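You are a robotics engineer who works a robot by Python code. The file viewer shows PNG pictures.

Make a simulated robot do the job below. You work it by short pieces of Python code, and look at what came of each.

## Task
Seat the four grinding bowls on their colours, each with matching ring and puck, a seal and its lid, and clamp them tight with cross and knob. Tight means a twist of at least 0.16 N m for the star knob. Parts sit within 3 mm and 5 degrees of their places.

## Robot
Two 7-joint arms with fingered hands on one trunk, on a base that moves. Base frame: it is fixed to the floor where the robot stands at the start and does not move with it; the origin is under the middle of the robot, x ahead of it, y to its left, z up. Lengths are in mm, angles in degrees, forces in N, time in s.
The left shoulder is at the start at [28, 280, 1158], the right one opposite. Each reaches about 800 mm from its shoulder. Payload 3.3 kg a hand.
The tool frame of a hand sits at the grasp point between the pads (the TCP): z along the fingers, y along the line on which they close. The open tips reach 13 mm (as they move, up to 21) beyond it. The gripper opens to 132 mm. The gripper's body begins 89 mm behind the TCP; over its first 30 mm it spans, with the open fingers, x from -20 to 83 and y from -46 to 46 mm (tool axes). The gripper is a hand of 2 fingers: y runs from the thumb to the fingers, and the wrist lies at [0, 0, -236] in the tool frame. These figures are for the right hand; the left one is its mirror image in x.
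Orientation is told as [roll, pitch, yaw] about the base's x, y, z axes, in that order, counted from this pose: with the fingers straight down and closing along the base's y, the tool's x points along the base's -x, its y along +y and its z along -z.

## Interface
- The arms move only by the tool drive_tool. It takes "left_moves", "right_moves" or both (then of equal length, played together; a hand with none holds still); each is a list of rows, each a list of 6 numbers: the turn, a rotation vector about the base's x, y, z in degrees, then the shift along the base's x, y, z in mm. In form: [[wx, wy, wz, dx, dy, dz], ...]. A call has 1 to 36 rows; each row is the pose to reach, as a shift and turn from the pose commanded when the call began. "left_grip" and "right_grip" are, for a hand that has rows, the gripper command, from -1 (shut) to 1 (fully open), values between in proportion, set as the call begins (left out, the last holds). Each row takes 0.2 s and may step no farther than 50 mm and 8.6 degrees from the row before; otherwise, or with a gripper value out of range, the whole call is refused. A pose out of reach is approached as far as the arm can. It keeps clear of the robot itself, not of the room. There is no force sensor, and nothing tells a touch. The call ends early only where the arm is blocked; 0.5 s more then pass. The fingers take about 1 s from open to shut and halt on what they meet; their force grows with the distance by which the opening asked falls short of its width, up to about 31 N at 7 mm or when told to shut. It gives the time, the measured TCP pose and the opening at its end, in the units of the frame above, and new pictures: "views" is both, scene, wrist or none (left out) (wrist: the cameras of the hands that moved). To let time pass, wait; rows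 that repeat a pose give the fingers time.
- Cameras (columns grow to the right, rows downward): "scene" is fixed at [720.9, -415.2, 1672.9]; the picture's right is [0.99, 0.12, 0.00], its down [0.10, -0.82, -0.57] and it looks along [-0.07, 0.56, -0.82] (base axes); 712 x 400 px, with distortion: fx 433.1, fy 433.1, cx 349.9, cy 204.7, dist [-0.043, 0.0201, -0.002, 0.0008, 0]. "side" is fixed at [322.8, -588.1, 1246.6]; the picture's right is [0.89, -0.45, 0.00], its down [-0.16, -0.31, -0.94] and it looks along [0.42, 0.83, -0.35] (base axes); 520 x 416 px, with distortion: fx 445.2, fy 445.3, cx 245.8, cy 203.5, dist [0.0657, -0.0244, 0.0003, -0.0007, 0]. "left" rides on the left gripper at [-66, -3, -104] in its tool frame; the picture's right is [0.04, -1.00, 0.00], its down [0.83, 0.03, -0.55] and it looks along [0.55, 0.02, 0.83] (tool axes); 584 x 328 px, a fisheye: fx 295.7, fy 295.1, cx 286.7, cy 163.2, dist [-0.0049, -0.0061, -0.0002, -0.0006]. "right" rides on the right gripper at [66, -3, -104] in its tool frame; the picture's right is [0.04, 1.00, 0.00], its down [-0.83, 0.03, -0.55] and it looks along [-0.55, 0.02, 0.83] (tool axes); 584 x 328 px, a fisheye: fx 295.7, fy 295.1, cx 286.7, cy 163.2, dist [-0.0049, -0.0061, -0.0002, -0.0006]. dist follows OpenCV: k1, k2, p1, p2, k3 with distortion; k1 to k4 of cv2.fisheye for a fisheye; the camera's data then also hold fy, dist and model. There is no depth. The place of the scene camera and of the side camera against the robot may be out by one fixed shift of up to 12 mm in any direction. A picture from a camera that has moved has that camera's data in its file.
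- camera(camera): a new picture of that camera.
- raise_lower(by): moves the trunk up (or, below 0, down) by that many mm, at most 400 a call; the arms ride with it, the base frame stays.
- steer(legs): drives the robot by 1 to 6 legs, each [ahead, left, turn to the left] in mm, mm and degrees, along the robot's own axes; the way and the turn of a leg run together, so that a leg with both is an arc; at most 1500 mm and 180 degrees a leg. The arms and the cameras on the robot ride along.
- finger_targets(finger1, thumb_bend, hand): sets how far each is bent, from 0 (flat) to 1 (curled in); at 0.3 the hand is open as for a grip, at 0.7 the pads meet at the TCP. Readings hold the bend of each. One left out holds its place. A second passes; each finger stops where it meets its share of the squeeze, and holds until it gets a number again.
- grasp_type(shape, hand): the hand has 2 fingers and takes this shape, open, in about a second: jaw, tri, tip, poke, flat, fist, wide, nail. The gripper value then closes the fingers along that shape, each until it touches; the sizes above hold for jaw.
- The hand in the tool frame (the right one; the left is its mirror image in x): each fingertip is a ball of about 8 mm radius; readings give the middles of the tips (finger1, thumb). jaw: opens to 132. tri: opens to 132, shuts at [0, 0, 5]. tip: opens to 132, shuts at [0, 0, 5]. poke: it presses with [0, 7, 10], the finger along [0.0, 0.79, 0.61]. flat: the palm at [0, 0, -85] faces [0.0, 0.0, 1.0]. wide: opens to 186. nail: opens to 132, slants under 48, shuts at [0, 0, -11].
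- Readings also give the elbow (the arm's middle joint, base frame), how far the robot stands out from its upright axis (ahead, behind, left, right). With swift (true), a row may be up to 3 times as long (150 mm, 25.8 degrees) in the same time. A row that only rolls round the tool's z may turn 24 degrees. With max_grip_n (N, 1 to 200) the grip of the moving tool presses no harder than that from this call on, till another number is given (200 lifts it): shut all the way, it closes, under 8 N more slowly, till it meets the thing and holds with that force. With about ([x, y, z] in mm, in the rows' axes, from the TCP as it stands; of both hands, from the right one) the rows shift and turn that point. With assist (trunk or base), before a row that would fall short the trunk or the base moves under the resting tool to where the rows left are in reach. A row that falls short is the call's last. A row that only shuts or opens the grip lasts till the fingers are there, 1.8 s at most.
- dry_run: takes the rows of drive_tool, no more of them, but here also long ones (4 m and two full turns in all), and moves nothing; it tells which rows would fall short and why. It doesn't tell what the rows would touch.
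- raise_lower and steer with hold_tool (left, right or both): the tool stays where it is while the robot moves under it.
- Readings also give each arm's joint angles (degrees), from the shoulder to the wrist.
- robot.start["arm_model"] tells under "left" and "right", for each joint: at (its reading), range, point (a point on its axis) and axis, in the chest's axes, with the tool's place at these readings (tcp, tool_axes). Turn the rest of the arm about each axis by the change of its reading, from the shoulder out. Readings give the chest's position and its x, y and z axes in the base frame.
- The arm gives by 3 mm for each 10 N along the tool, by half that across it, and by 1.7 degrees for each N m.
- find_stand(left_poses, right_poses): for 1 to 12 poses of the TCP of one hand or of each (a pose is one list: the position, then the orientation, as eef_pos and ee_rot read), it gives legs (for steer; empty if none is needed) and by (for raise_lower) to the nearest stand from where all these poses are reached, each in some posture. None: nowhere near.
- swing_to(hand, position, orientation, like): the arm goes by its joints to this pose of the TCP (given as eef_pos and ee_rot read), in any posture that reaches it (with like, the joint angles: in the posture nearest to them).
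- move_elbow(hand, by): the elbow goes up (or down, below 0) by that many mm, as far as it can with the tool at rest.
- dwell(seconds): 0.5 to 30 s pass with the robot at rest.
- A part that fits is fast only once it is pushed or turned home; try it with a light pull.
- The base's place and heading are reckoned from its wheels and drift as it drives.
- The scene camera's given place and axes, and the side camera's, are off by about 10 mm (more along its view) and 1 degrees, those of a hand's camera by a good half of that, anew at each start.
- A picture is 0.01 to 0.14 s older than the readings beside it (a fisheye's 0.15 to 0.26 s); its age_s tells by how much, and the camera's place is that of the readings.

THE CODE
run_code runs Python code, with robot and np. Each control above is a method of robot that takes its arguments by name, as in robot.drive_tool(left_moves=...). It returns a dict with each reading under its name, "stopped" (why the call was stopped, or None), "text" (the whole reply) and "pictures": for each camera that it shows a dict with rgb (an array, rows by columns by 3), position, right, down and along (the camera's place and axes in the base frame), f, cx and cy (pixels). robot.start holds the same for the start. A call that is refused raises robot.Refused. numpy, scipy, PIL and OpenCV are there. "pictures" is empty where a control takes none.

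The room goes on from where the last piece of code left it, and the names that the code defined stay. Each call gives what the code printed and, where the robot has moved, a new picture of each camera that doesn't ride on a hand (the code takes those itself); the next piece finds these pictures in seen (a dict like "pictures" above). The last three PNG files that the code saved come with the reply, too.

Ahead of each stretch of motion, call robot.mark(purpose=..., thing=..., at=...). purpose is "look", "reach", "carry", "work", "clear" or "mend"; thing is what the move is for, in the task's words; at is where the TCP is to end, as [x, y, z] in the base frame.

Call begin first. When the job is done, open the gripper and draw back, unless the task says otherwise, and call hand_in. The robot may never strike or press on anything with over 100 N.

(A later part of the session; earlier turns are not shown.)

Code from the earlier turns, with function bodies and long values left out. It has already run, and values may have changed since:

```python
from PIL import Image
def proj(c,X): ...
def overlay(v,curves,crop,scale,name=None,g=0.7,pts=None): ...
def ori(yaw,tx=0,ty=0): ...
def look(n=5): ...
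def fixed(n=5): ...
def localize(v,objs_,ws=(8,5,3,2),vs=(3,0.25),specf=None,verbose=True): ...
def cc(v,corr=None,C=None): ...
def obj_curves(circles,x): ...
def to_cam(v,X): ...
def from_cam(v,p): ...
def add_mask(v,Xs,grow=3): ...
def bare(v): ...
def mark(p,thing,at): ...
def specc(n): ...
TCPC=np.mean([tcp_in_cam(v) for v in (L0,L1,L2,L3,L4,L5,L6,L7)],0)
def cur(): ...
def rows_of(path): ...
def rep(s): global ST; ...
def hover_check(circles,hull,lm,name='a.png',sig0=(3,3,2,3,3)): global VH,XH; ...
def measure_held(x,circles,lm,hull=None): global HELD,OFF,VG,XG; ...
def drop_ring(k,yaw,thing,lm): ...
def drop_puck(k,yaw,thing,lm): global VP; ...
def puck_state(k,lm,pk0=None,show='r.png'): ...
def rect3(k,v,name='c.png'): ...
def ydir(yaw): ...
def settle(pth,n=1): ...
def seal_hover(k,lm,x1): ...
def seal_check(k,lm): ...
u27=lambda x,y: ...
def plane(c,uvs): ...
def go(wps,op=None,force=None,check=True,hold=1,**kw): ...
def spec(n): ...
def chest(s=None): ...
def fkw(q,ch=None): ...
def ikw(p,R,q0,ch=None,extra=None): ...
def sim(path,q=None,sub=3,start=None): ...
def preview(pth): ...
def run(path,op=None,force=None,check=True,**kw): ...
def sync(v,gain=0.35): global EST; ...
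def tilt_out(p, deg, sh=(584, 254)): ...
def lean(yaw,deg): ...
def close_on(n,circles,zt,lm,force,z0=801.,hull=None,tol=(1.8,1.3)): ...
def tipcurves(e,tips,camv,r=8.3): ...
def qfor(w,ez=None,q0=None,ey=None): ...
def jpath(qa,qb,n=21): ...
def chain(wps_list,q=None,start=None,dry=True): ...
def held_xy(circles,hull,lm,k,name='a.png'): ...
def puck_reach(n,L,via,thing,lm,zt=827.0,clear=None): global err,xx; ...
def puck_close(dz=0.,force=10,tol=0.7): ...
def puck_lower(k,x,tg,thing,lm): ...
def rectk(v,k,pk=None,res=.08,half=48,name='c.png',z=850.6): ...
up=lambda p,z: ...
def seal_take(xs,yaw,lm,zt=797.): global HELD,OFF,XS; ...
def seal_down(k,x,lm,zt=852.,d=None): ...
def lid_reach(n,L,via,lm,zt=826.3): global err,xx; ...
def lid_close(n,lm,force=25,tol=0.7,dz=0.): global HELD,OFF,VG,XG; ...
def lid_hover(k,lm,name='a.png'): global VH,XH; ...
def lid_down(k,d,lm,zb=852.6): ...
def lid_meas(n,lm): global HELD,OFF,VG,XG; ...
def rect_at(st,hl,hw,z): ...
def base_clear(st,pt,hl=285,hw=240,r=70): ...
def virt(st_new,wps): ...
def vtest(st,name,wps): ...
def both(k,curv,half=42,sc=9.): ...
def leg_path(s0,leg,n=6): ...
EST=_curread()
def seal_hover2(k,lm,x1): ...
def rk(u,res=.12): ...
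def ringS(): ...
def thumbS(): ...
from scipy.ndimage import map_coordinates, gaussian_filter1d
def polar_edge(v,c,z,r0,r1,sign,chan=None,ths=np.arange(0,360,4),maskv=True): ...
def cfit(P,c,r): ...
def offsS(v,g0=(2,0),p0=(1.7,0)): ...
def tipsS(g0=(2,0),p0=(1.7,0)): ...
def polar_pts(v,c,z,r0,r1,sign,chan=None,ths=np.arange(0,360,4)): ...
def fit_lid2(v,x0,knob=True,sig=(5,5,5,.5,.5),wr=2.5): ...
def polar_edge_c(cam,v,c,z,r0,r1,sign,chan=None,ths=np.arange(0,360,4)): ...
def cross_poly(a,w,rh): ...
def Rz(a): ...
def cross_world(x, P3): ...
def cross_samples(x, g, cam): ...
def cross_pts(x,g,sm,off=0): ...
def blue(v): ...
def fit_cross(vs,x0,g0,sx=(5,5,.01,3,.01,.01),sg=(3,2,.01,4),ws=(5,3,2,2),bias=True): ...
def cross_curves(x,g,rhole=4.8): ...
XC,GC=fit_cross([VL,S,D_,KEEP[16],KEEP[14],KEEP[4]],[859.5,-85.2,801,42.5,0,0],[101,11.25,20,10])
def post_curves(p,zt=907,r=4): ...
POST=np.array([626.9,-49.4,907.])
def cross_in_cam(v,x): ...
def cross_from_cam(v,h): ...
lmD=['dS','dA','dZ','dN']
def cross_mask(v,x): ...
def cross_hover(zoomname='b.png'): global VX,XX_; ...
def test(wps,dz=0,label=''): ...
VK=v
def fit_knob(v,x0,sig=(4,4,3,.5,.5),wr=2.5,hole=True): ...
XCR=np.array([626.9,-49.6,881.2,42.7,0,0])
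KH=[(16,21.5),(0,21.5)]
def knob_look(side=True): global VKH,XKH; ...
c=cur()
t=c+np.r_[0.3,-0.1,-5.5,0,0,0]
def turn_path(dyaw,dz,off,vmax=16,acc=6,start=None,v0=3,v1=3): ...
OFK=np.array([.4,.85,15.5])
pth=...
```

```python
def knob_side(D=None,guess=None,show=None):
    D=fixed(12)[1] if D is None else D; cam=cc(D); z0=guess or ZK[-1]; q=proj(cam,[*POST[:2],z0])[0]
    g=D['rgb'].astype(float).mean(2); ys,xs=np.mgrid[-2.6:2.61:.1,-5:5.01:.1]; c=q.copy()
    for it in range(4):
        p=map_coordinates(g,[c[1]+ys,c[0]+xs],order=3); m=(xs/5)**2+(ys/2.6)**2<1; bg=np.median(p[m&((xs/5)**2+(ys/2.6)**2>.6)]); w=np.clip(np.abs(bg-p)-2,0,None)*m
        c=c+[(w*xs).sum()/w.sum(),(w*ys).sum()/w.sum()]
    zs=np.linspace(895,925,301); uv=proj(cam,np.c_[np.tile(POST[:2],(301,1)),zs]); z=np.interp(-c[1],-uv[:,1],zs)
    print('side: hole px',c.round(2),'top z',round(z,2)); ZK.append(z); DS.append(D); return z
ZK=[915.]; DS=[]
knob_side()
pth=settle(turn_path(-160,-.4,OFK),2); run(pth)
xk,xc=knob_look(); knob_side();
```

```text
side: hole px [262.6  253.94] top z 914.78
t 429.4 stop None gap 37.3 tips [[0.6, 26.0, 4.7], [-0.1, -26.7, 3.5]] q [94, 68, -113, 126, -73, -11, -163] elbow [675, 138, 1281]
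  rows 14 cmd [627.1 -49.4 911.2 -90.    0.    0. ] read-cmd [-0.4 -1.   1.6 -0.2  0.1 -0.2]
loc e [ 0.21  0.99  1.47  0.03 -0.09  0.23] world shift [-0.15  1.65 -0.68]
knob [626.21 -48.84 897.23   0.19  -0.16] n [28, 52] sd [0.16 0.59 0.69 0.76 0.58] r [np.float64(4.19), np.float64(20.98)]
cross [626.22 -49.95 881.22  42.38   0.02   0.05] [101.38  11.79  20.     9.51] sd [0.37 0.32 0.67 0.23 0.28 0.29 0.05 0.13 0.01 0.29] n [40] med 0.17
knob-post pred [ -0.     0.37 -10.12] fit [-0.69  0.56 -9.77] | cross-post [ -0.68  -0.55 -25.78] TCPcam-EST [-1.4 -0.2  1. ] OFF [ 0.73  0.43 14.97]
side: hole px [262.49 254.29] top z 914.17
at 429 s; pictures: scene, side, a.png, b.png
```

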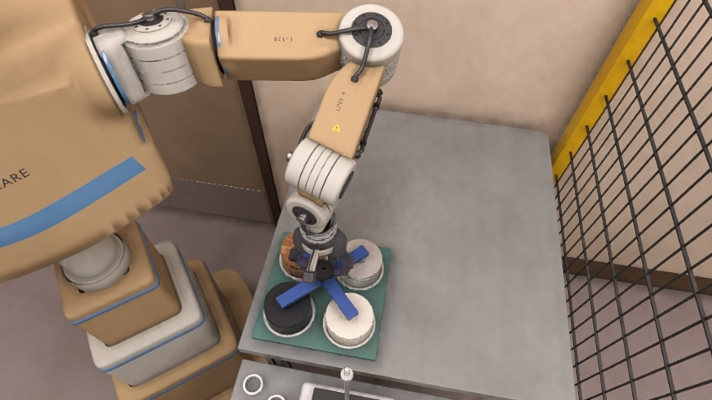

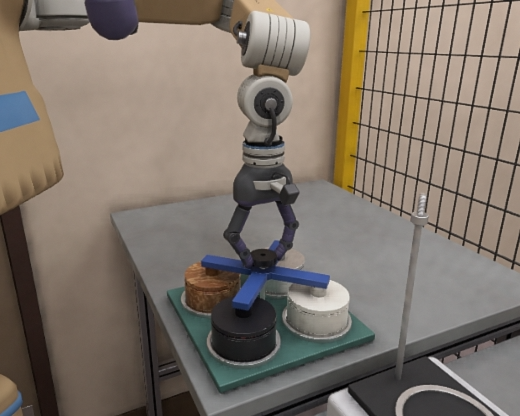

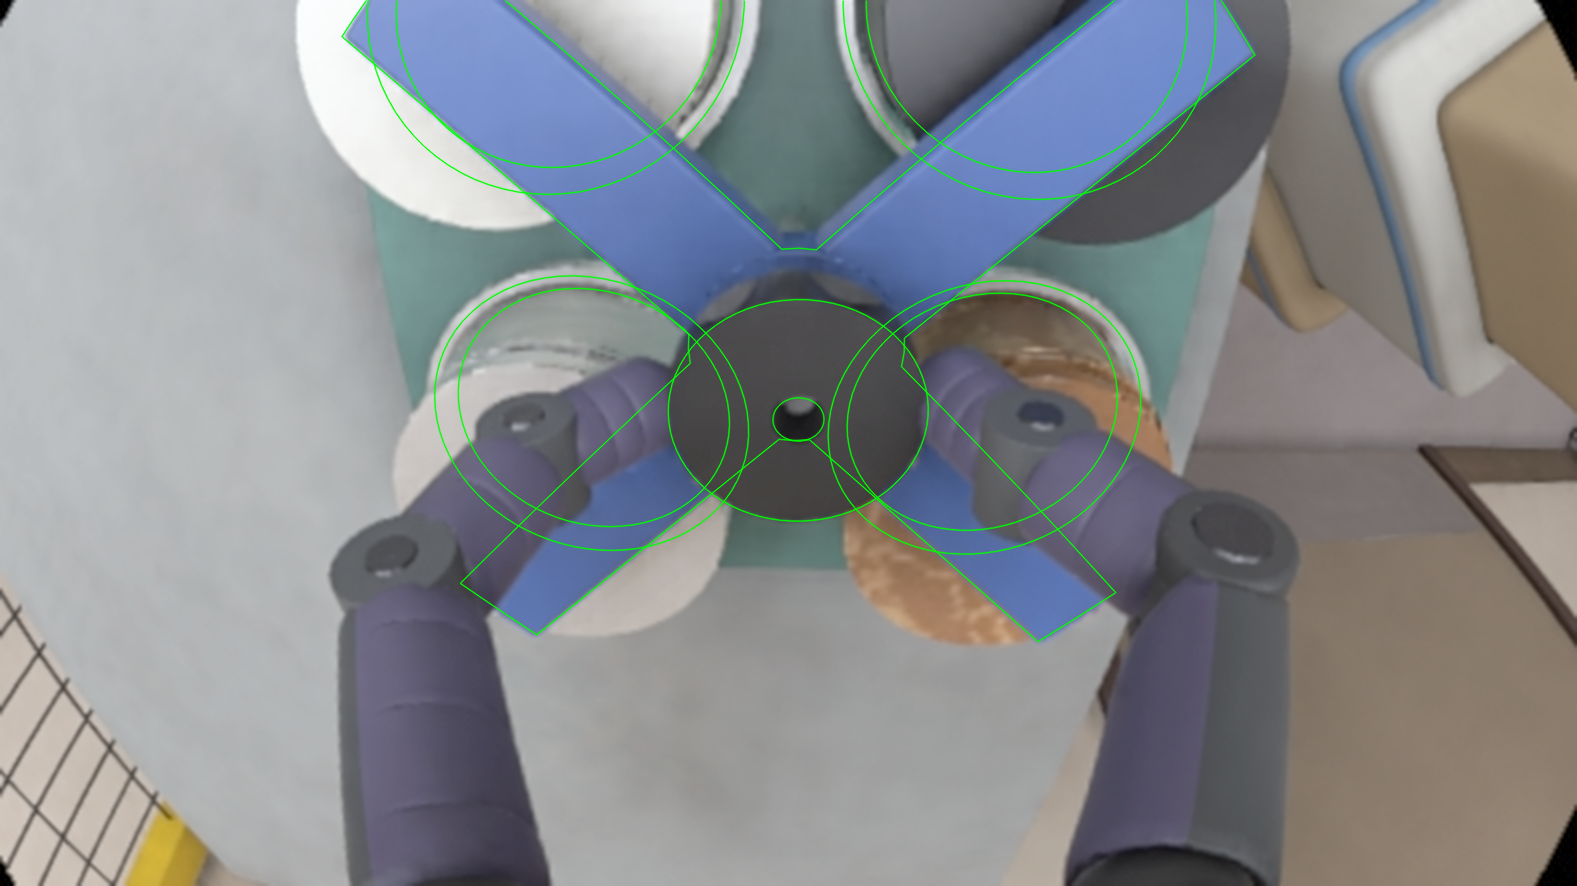

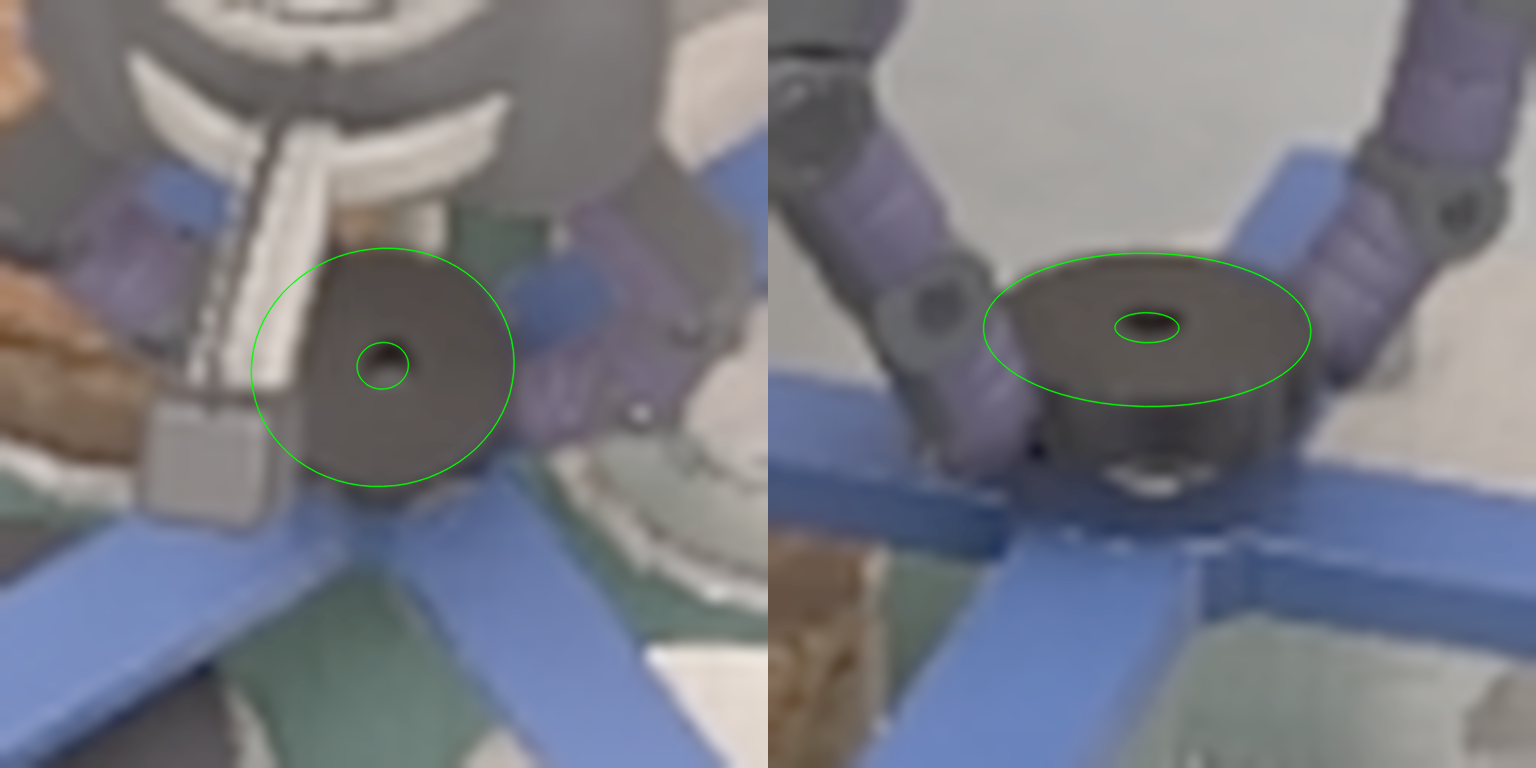

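```python
_rows0=rows_of
def rows_of(path):
    r=np.array(_rows0(path)); prev=np.zeros(3)
    for i in range(len(r)):
        w=r[i,:3]; n=np.linalg.norm(w)
        if n>1:
            alt=w*(n-360)/n
            if np.linalg.norm(alt-prev)<np.linalg.norm(w-prev): r[i,:3]=alt
        prev=r[i,:3].copy()
    return r.round(3).tolist()
AX=(cur()[:3]+ori(*cur()[3:])@OFK)[:2]; print(AX)
def wind_back(ztop,to=230):
    c=cur(); p=turn_path(to-c[3],ztop-c[2],OFK,vmax=23.5,acc=9,v0=2,v1=4)
    run(np.vstack([[c],p]),op=51,check=False)
def screw(deg=320,force=15,vmax=23.5,pitch=1.28):
    c=cur(); p=turn_path(-deg,-pitch*deg/360,OFK,vmax=vmax,acc=8,v0=2,v1=4)
    run(np.vstack([[c]*3,p]),op=0,force=force,check=False)
mark('work','star knob',cur())
wind_back(ZK[-1]+.2); knob_side()
screw(); rep(robot.dwell(seconds=.5)) if False else None
knob_side(); xk,xc=knob_look()
```

```text
[627.98771481 -48.95626711]
t 434.0 stop None gap 51.3 tips [[0.4, 33.0, 5.5], [-0.4, -34.3, 4.4]] q [89, 70, -106, 126, -76, -11, 157] elbow [673, 143, 1276]
  rows 17 cmd [627.1 -48.7 914.4 230.    0.    0. ] read-cmd [-1.7 -0.1  0.5 -0.2  0.1  0.1]
side: hole px [262.56 254.31] top z 914.14
t 438.7 stop None gap 37.6 tips [[-0.6, 26.8, 4.2], [0.4, -25.6, 4.1]] q [93, 69, -112, 125, -73, -11, -164] elbow [675, 140, 1283]
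  rows 19 cmd [627.1 -49.4 913.2 -90.    0.    0. ] read-cmd [-0.4 -0.6 -0.2 -0.4  0.   0.3]
side: hole px [262.61 254.85] top z 913.21
loc e [ 1.12 -1.22  0.42 -0.03 -0.08  0.12] world shift [-1.15 -0.74 -1.02]
knob [625.59 -49.97 896.79  -0.47   0.4 ] n [25, 55] sd [0.16 0.58 0.69 0.74 0.56] r [np.float64(4.18), np.float64(20.98)]
cross [625.51 -50.55 881.19  41.26  -0.02   0.03] [101.38  11.82  20.     9.52] sd [0.45 0.73 1.39 0.29 0.29 0.3  0.05 0.15 0.01 0.29] n [39] med 0.14
knob-post pred [-1.79 -0.28 -9.43] fit [ -1.31  -0.57 -10.21] | cross-post [ -1.39  -1.15 -25.81] TCPcam-EST [-3.  -0.8 -0.3] OFF [ 0.21  1.45 16.11]
at 439 s; pictures: scene, side, a.png, b.png
```

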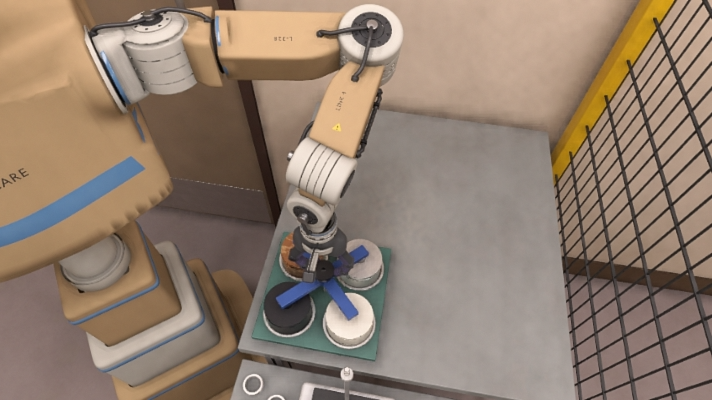

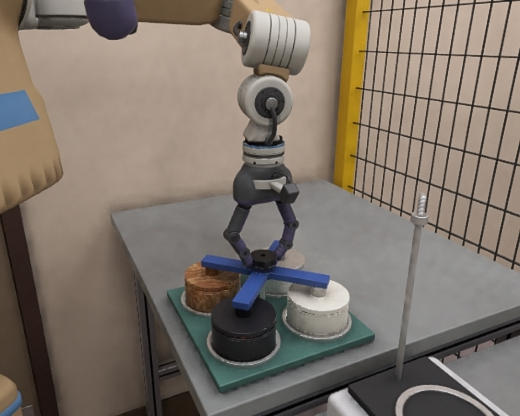

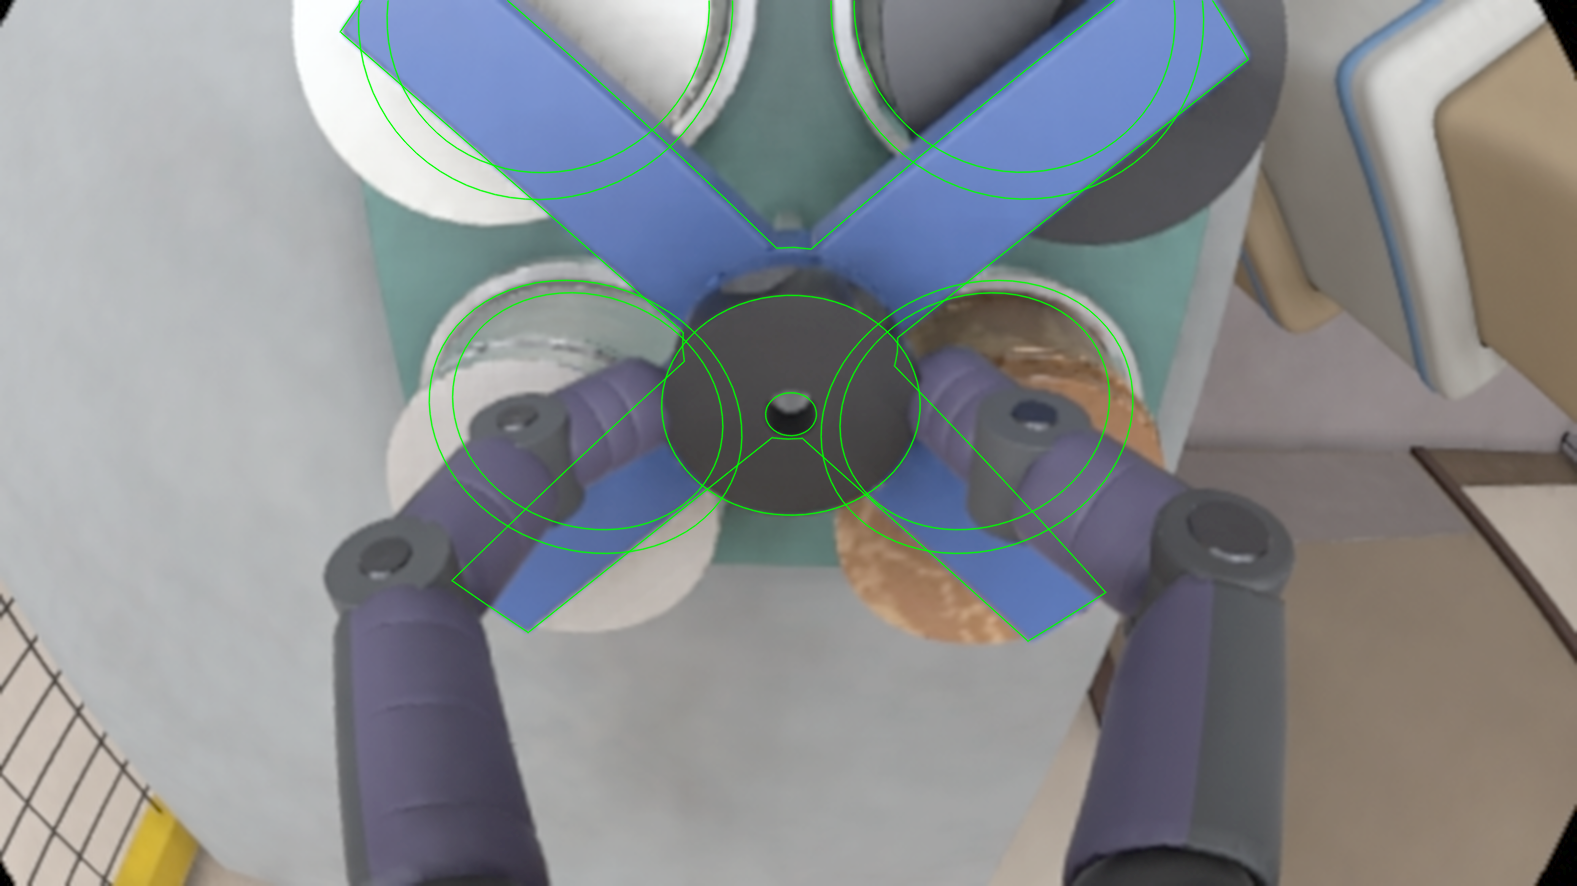

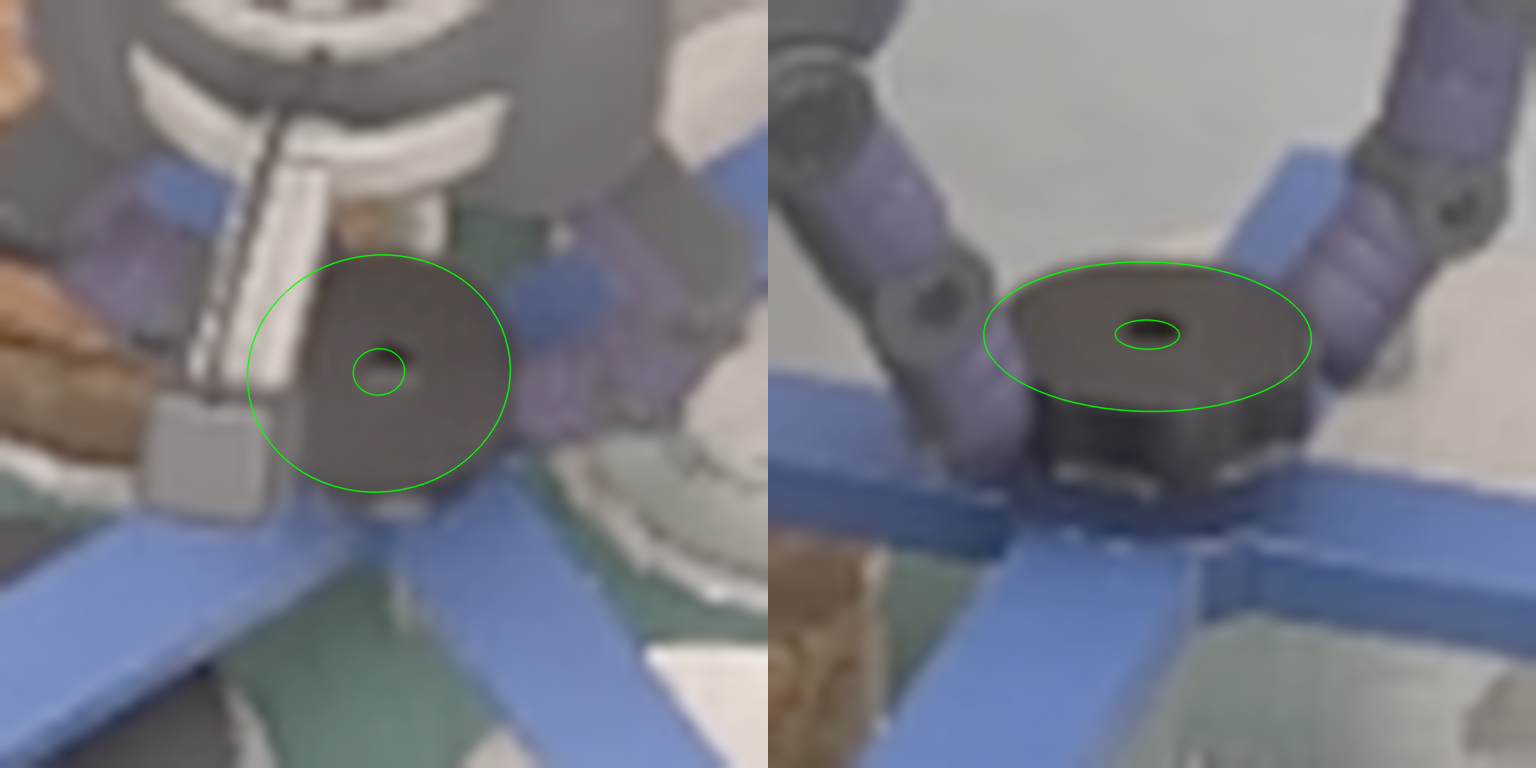

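```python
def cross_fixed():
    S,D_=fixed(8); return fit_cross([S,D_],XCR,GC,sx=(3,3,4,3,.3,.3),sg=(.05,.2,.01,.3),ws=(3,2))[0]
for i in range(3):
    z0=ZK[-1]; wind_back(z0+.5); screw(); z=knob_side(); print('advance',round(z0-z,2))
    if z0-z<.55: break
cross_fixed()
q=proj(cc(DS[-1]),[*POST[:2],905])[0].round().astype(int); Image.fromarray(np.hstack([overlay(u,[],(q[0]-32,q[1]-32,q[0]+32,q[1]+32),12,g=.6) for u in (DS[0],DS[-1])])).save('b.png')
```

```text
t 443.1 stop None gap 51.2 tips [[-0.3, 32.9, 4.9], [0.3, -33.9, 4.4]] q [89, 70, -107, 126, -76, -11, 157] elbow [672, 144, 1276]
  rows 17 cmd [627.1 -48.7 913.7 230.    0.    0. ] read-cmd [-1.2 -0.2  0.5  0.   0.2  0.3]
t 447.7 stop None gap 38.5 tips [[-0.2, 28.1, 4.7], [-0.2, -25.3, 4.3]] q [94, 69, -114, 126, -72, -11, -163] elbow [674, 141, 1288]
  rows 19 cmd [627.1 -49.4 912.6 -90.    0.    0. ] read-cmd [-2.  -0.4  0.4 -0.1 -0.1  0.2]
side: hole px [262.56 255.42] top z 912.23
advance 0.98
t 452.2 stop None gap 50.9 tips [[-0.1, 32.2, 5.0], [0.5, -33.7, 5.7]] q [88, 70, -104, 126, -76, -11, 157] elbow [670, 142, 1271]
  rows 17 cmd [627.1 -48.7 912.7 230.    0.    0. ] read-cmd [-2.2 -0.9  1.4  0.   0.   0.3]
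t 457.0 stop None gap 38.1 tips [[-0.2, 27.1, 4.8], [0.5, -25.8, 4.0]] q [93, 68, -113, 125, -73, -11, -163] elbow [676, 137, 1284]
  rows 19 cmd [627.1 -49.4 911.6 -90.    0.    0. ] read-cmd [-1.6 -1.1  0.3 -0.1  0.1  0.1]
side: hole px [262.44 255.96] top z 911.28
advance 0.95
t 461.5 stop None gap 51.2 tips [[-0.1, 34.6, 4.4], [0.3, -33.7, 4.5]] q [88, 70, -105, 126, -76, -11, 157] elbow [671, 142, 1273]
  rows 17 cmd [627.1 -48.7 911.8 230.    0.    0. ] read-cmd [-0.7  0.1 -0.  -0.2 -0.1  0.2]
t 466.4 stop None gap 37.3 tips [[0.0, 27.5, 5.7], [0.3, -24.3, 3.5]] q [94, 69, -114, 126, -73, -11, -163] elbow [675, 138, 1282]
  rows 19 cmd [627.1 -49.4 910.6 -90.    0.    0. ] read-cmd [-1.3  1.8  0.8 -0.1  0.3  0.1]
side: hole px [262.42 256.81] top z 909.82
advance 1.47
cross [627.1  -49.8  881.75  42.63  -0.01  -0.01] [101.38  11.86  20.     9.59] sd [0.41 0.6  0.54 0.26 0.23 0.27 0.05 0.17 0.01 0.28] n [77, 96] med 0.15
at 466 s; pictures: scene, side, b.png
```

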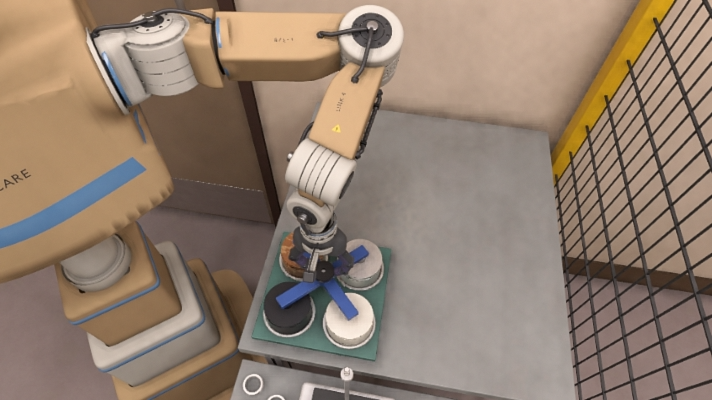

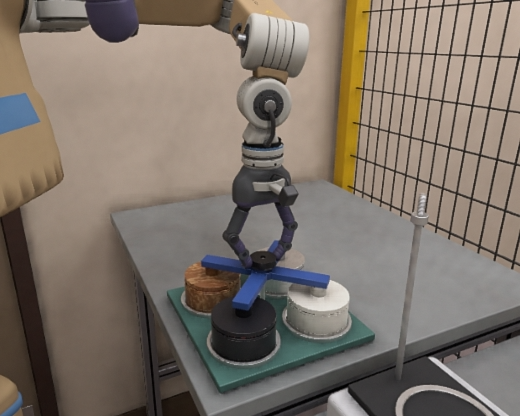

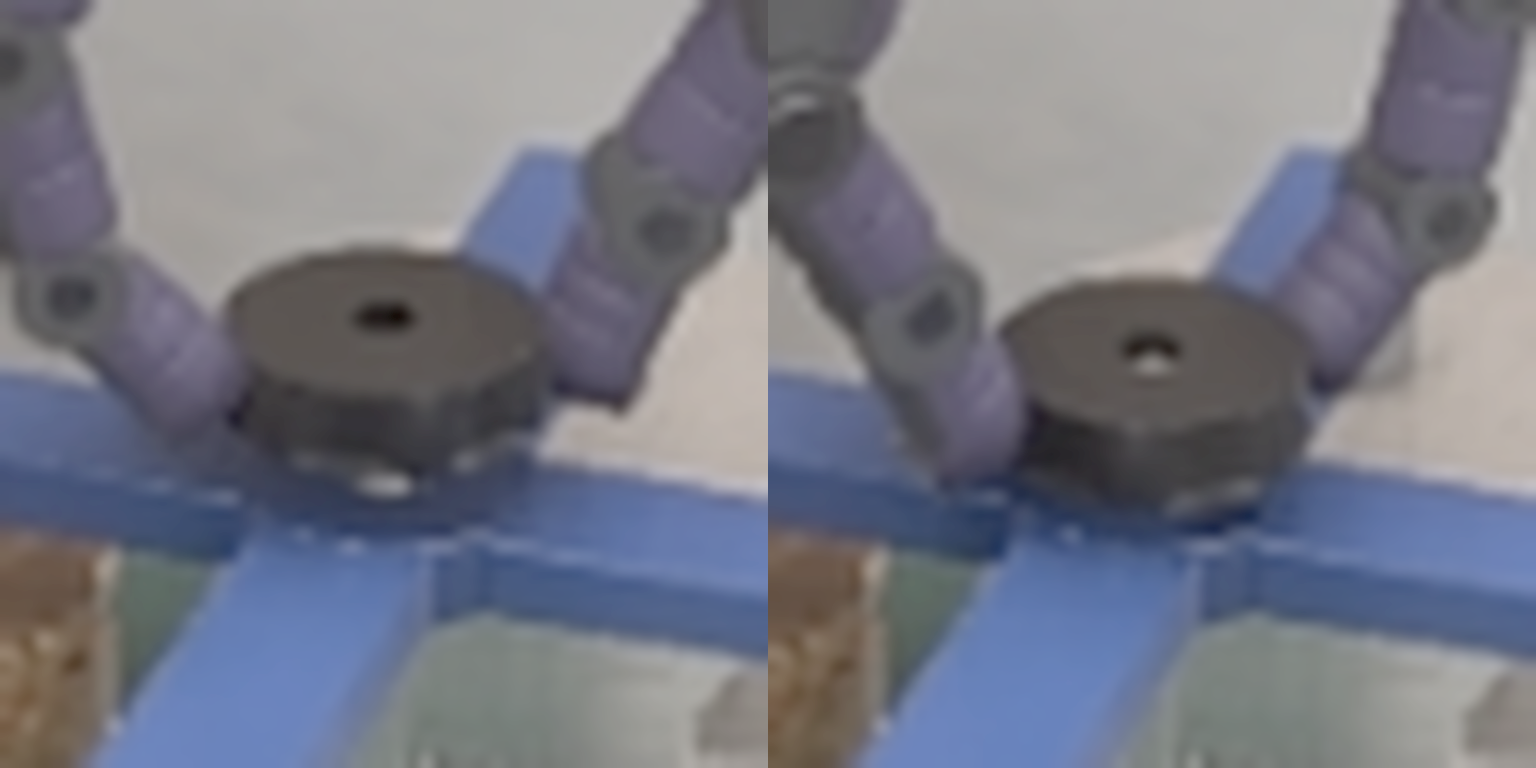

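```python
def far_edge(D):
    g=D['rgb'].astype(float).mean(2); ys=np.arange(245,254,.05); out=[]
    for x in np.arange(258,264.1,1):
        p=map_coordinates(g,[ys,np.full(len(ys),x)],order=3); dp=-gaussian_filter1d(p,10,order=1); i=np.argmax(dp); w=np.clip(dp-.4*dp[i],0,None); out.append((w*ys).sum()/w.sum())
    return np.mean(out)
cam=cc(DS[0]); mmpx=1/(proj(cam,[[635,-31,910]])[0,1]-proj(cam,[[635,-31,911]])[0,1]); E0=far_edge(DS[0])
print(mmpx,[round(914.78-(far_edge(D)-E0)*mmpx,2) for D in DS])
def knob_side():
    D=fixed(12)[1]; z=914.78-(far_edge(D)-E0)*mmpx; ZK.append(z); DS.append(D); print('top z',round(z,2)); return z
knob_side()
xk,xc=knob_look()
```

```text
1.764977132349874 [np.float64(914.78), np.float64(914.23), np.float64(914.27), np.float64(913.01), np.float64(912.11), np.float64(911.23), np.float64(910.52)]
top z 910.52
loc e [ 0.57  0.9   0.17  0.02 -0.07  0.12] world shift [-0.54  0.86  0.36]
knob [623.83 -44.07 896.26   0.57  -0.96] n [8, 9] sd [0.33 0.98 1.12 1.16 1.39] r [np.float64(4.13), np.float64(21.03)]
cross [626.4  -49.72 880.93  41.63   0.01   0.01] [101.38  11.83  20.     9.51] sd [0.69 0.72 1.52 0.49 0.3  0.3  0.05 0.16 0.01 0.29] n [21] med 0.09
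knob-post pred [ -1.7    4.38 -11.67] fit [ -3.07   5.33 -10.74] | cross-post [ -0.5   -0.32 -26.07] TCPcam-EST [-3.   3.7  0. ] OFF [ 1.57 -0.33 14.4 ]
at 466 s; pictures: a.png, b.png
```

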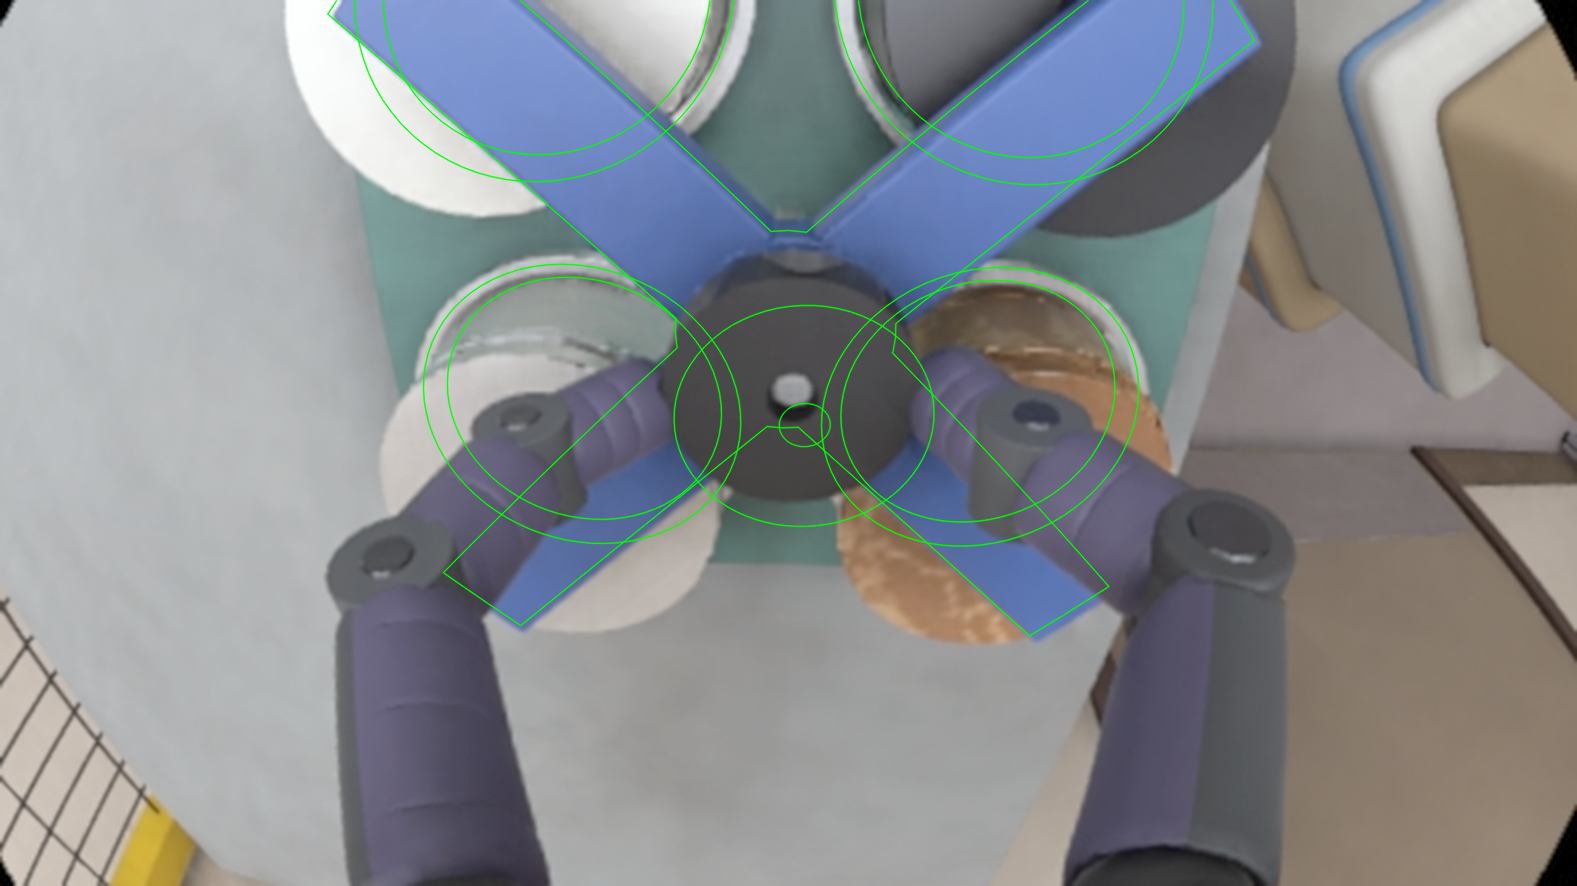

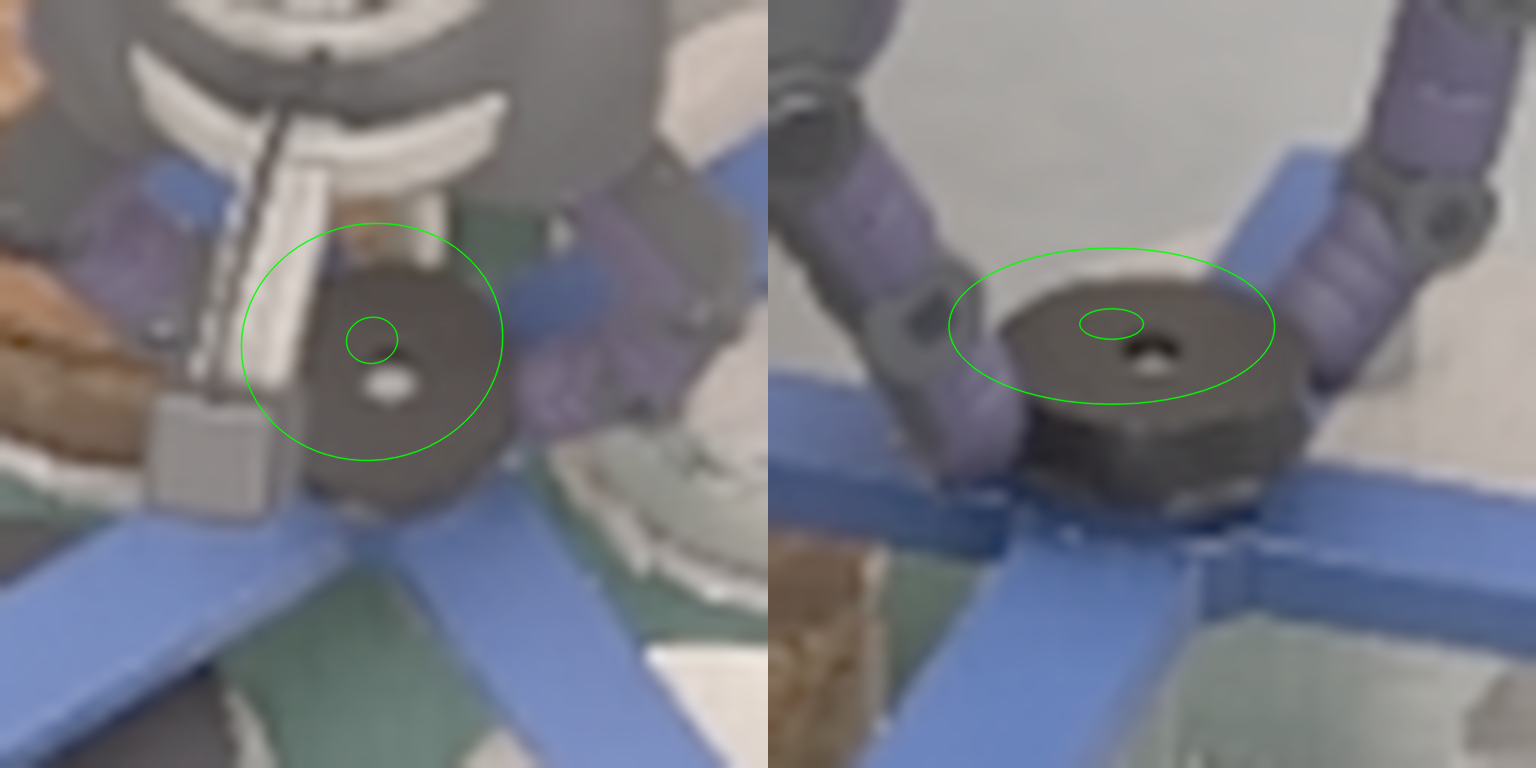

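```python
def wind_back(ztop,to=230,hold=0):
    c=cur(); p=turn_path(to-c[3],ztop-c[2],OFK,vmax=23.5,acc=9,v0=2,v1=4)
    run(np.vstack([[c],p]+[[p[-1]]]*hold),op=51,check=False)
def knob_view(name='a.png',lines=True):
    v=look(8); x0=np.r_[POST[:2],ZK[-1]-16,0,0]; cross_mask(v,XCR); add_mask(v,obj_curves(KH,x0),grow=6); localize(v,lmD,ws=(8,5,3,2),vs=(3,.5))
    vm=dict(bare(v)); vm.pop('mask0',None); add_mask(vm,obj_curves(KH,x0),grow=6); xc,_=fit_cross([vm],XCR,GC,sx=(2,2,2,2,.3,.3),sg=(.05,.2,.01,.3),ws=(4,3,2))
    T=from_cam(v,TCPC); R=ori(*EST[3:]); print('TCPcam-EST',(T-EST[:3]).round(1),'OFF',(R.T@(x0[:3]-T)).round(2),'yaw cam-EST',round(cam_yaw(v)-EST[3],2))
    im=overlay(v,[],(225,85,365,195),6,g=.45); KV.append((v,im)); return v,im
def cam_yaw(v):
    r=cc(v)['R'][0]; a=np.degrees(np.arctan2(r[1],r[0]))-YAW0; return EST[3]+(a-EST[3]+180)%360-180
r=cc(VKH)['R'][0]; YAW0=0; r=cc(VK)['R'][0]; YAW0=np.degrees(np.arctan2(r[1],r[0]))-120; KV=[]
wind_back(ZK[-1]+.6,hold=2); knob_side(); v,im=knob_view()
D=DS[-1]; q=proj(cc(D),[*POST[:2],900])[0].round().astype(int)
im2=overlay(D,[(*POST[:2],891.3,17.5),(*POST[:2],ZK[-1],21)],(q[0]-28,q[1]-27,q[0]+27,q[1]+28),12,g=.5)
Image.fromarray(np.hstack([im,im2])).save('a.png')
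```

```text
t 471.0 stop None gap 51.3 tips [[0.3, 33.5, 4.7], [0.5, -33.9, 3.7]] q [87, 70, -104, 126, -76, -11, 157] elbow [677, 143, 1273]
  rows 19 cmd [627.1 -48.7 911.1 230.    0.    0. ] read-cmd [-0.4  0.6  0.7  0.2  0.2  0.2]
top z 910.52
loc e [-0.19 -0.35  0.56 -0.    0.2  -0.31] world shift [ 0.15 -0.11 -0.66]
cross [627.15 -49.99 882.23  42.71   0.02   0.04] [101.38  11.72  20.     9.53] sd [0.22 0.22 0.5  0.11 0.2  0.22 0.05 0.1  0.01 0.28] n [73] med 0.23
TCPcam-EST [-1.7  1.1  0.6] OFF [-0.39  2.28 17.15] yaw cam-EST -0.14
at 471 s; pictures: scene, side, a.png
```

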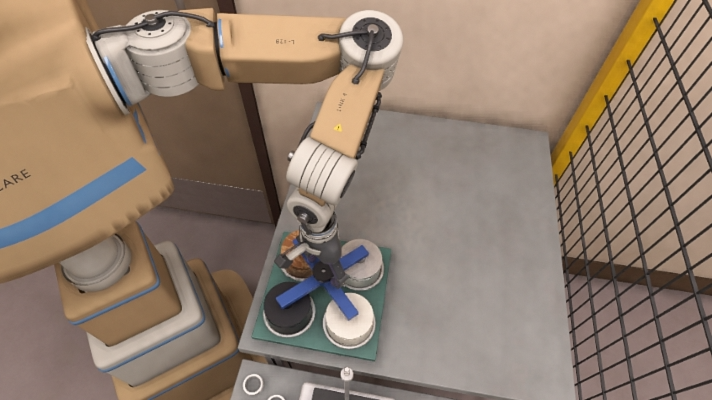

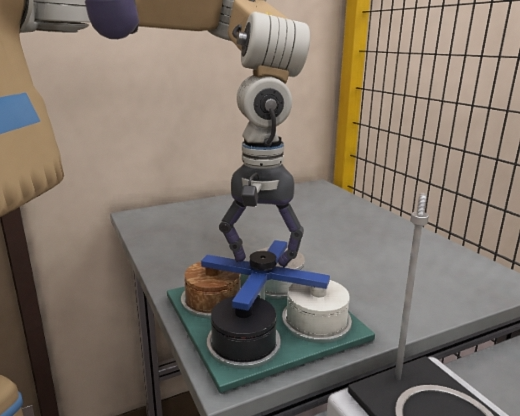

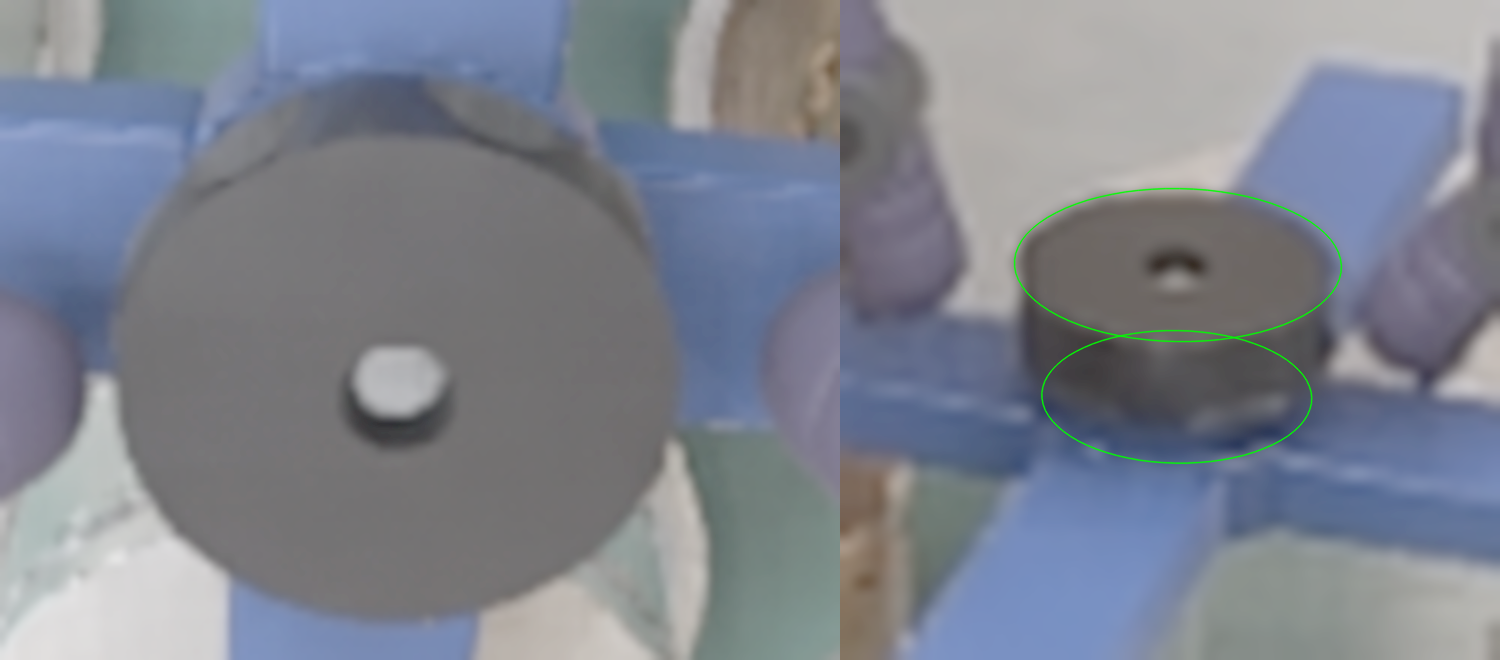

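```python
def screw(deg=320,force=15,vmax=23.5,pitch=1.25,pre=4,hold=2,op=0):
    c=cur(); p=turn_path(-deg,-pitch*deg/360,OFK,vmax=vmax,acc=8,v0=2,v1=4)
    run(np.array([c]*pre+list(p)+[p[-1]]*hold),op=op,force=force,check=False)
def show(n=2):
    D=DS[-1]; q=proj(cc(D),[*POST[:2],900])[0].round().astype(int)
    ims=[k[1] for k in KV[-n:]]; sd=[overlay(d,[],(q[0]-35,q[1]-22,q[0]+35,q[1]+23),12,g=.5) for d in DS[-n:]]
    Image.fromarray(np.vstack([np.hstack(ims),np.hstack(sd)])).save('a.png')
screw(vmax=20); knob_side(); knob_view(); show()
```

```text
t 476.9 stop None gap 37.4 tips [[-0.1, 27.3, 5.1], [0.2, -25.3, 3.7]] q [94, 69, -113, 125, -72, -11, -163] elbow [676, 136, 1281]
  rows 24 cmd [627.1 -49.4 910.  -90.    0.    0. ] read-cmd [-1.  -3.6  0.8  0.  -0.2  0.2]
top z 910.52
loc e [ 0.59 -0.28  0.39 -0.04 -0.11  0.11] world shift [-0.59 -0.   -0.47]
cross [626.74 -49.98 881.61  42.52   0.     0.05] [101.38  11.82  20.     9.52] sd [0.36 0.4  0.82 0.24 0.28 0.29 0.05 0.14 0.01 0.29] n [42] med 0.17
TCPcam-EST [-1.4 -2.   0.8] OFF [ 1.98  1.12 16.33] yaw cam-EST 0.14
at 477 s; pictures: scene, side, a.png
```

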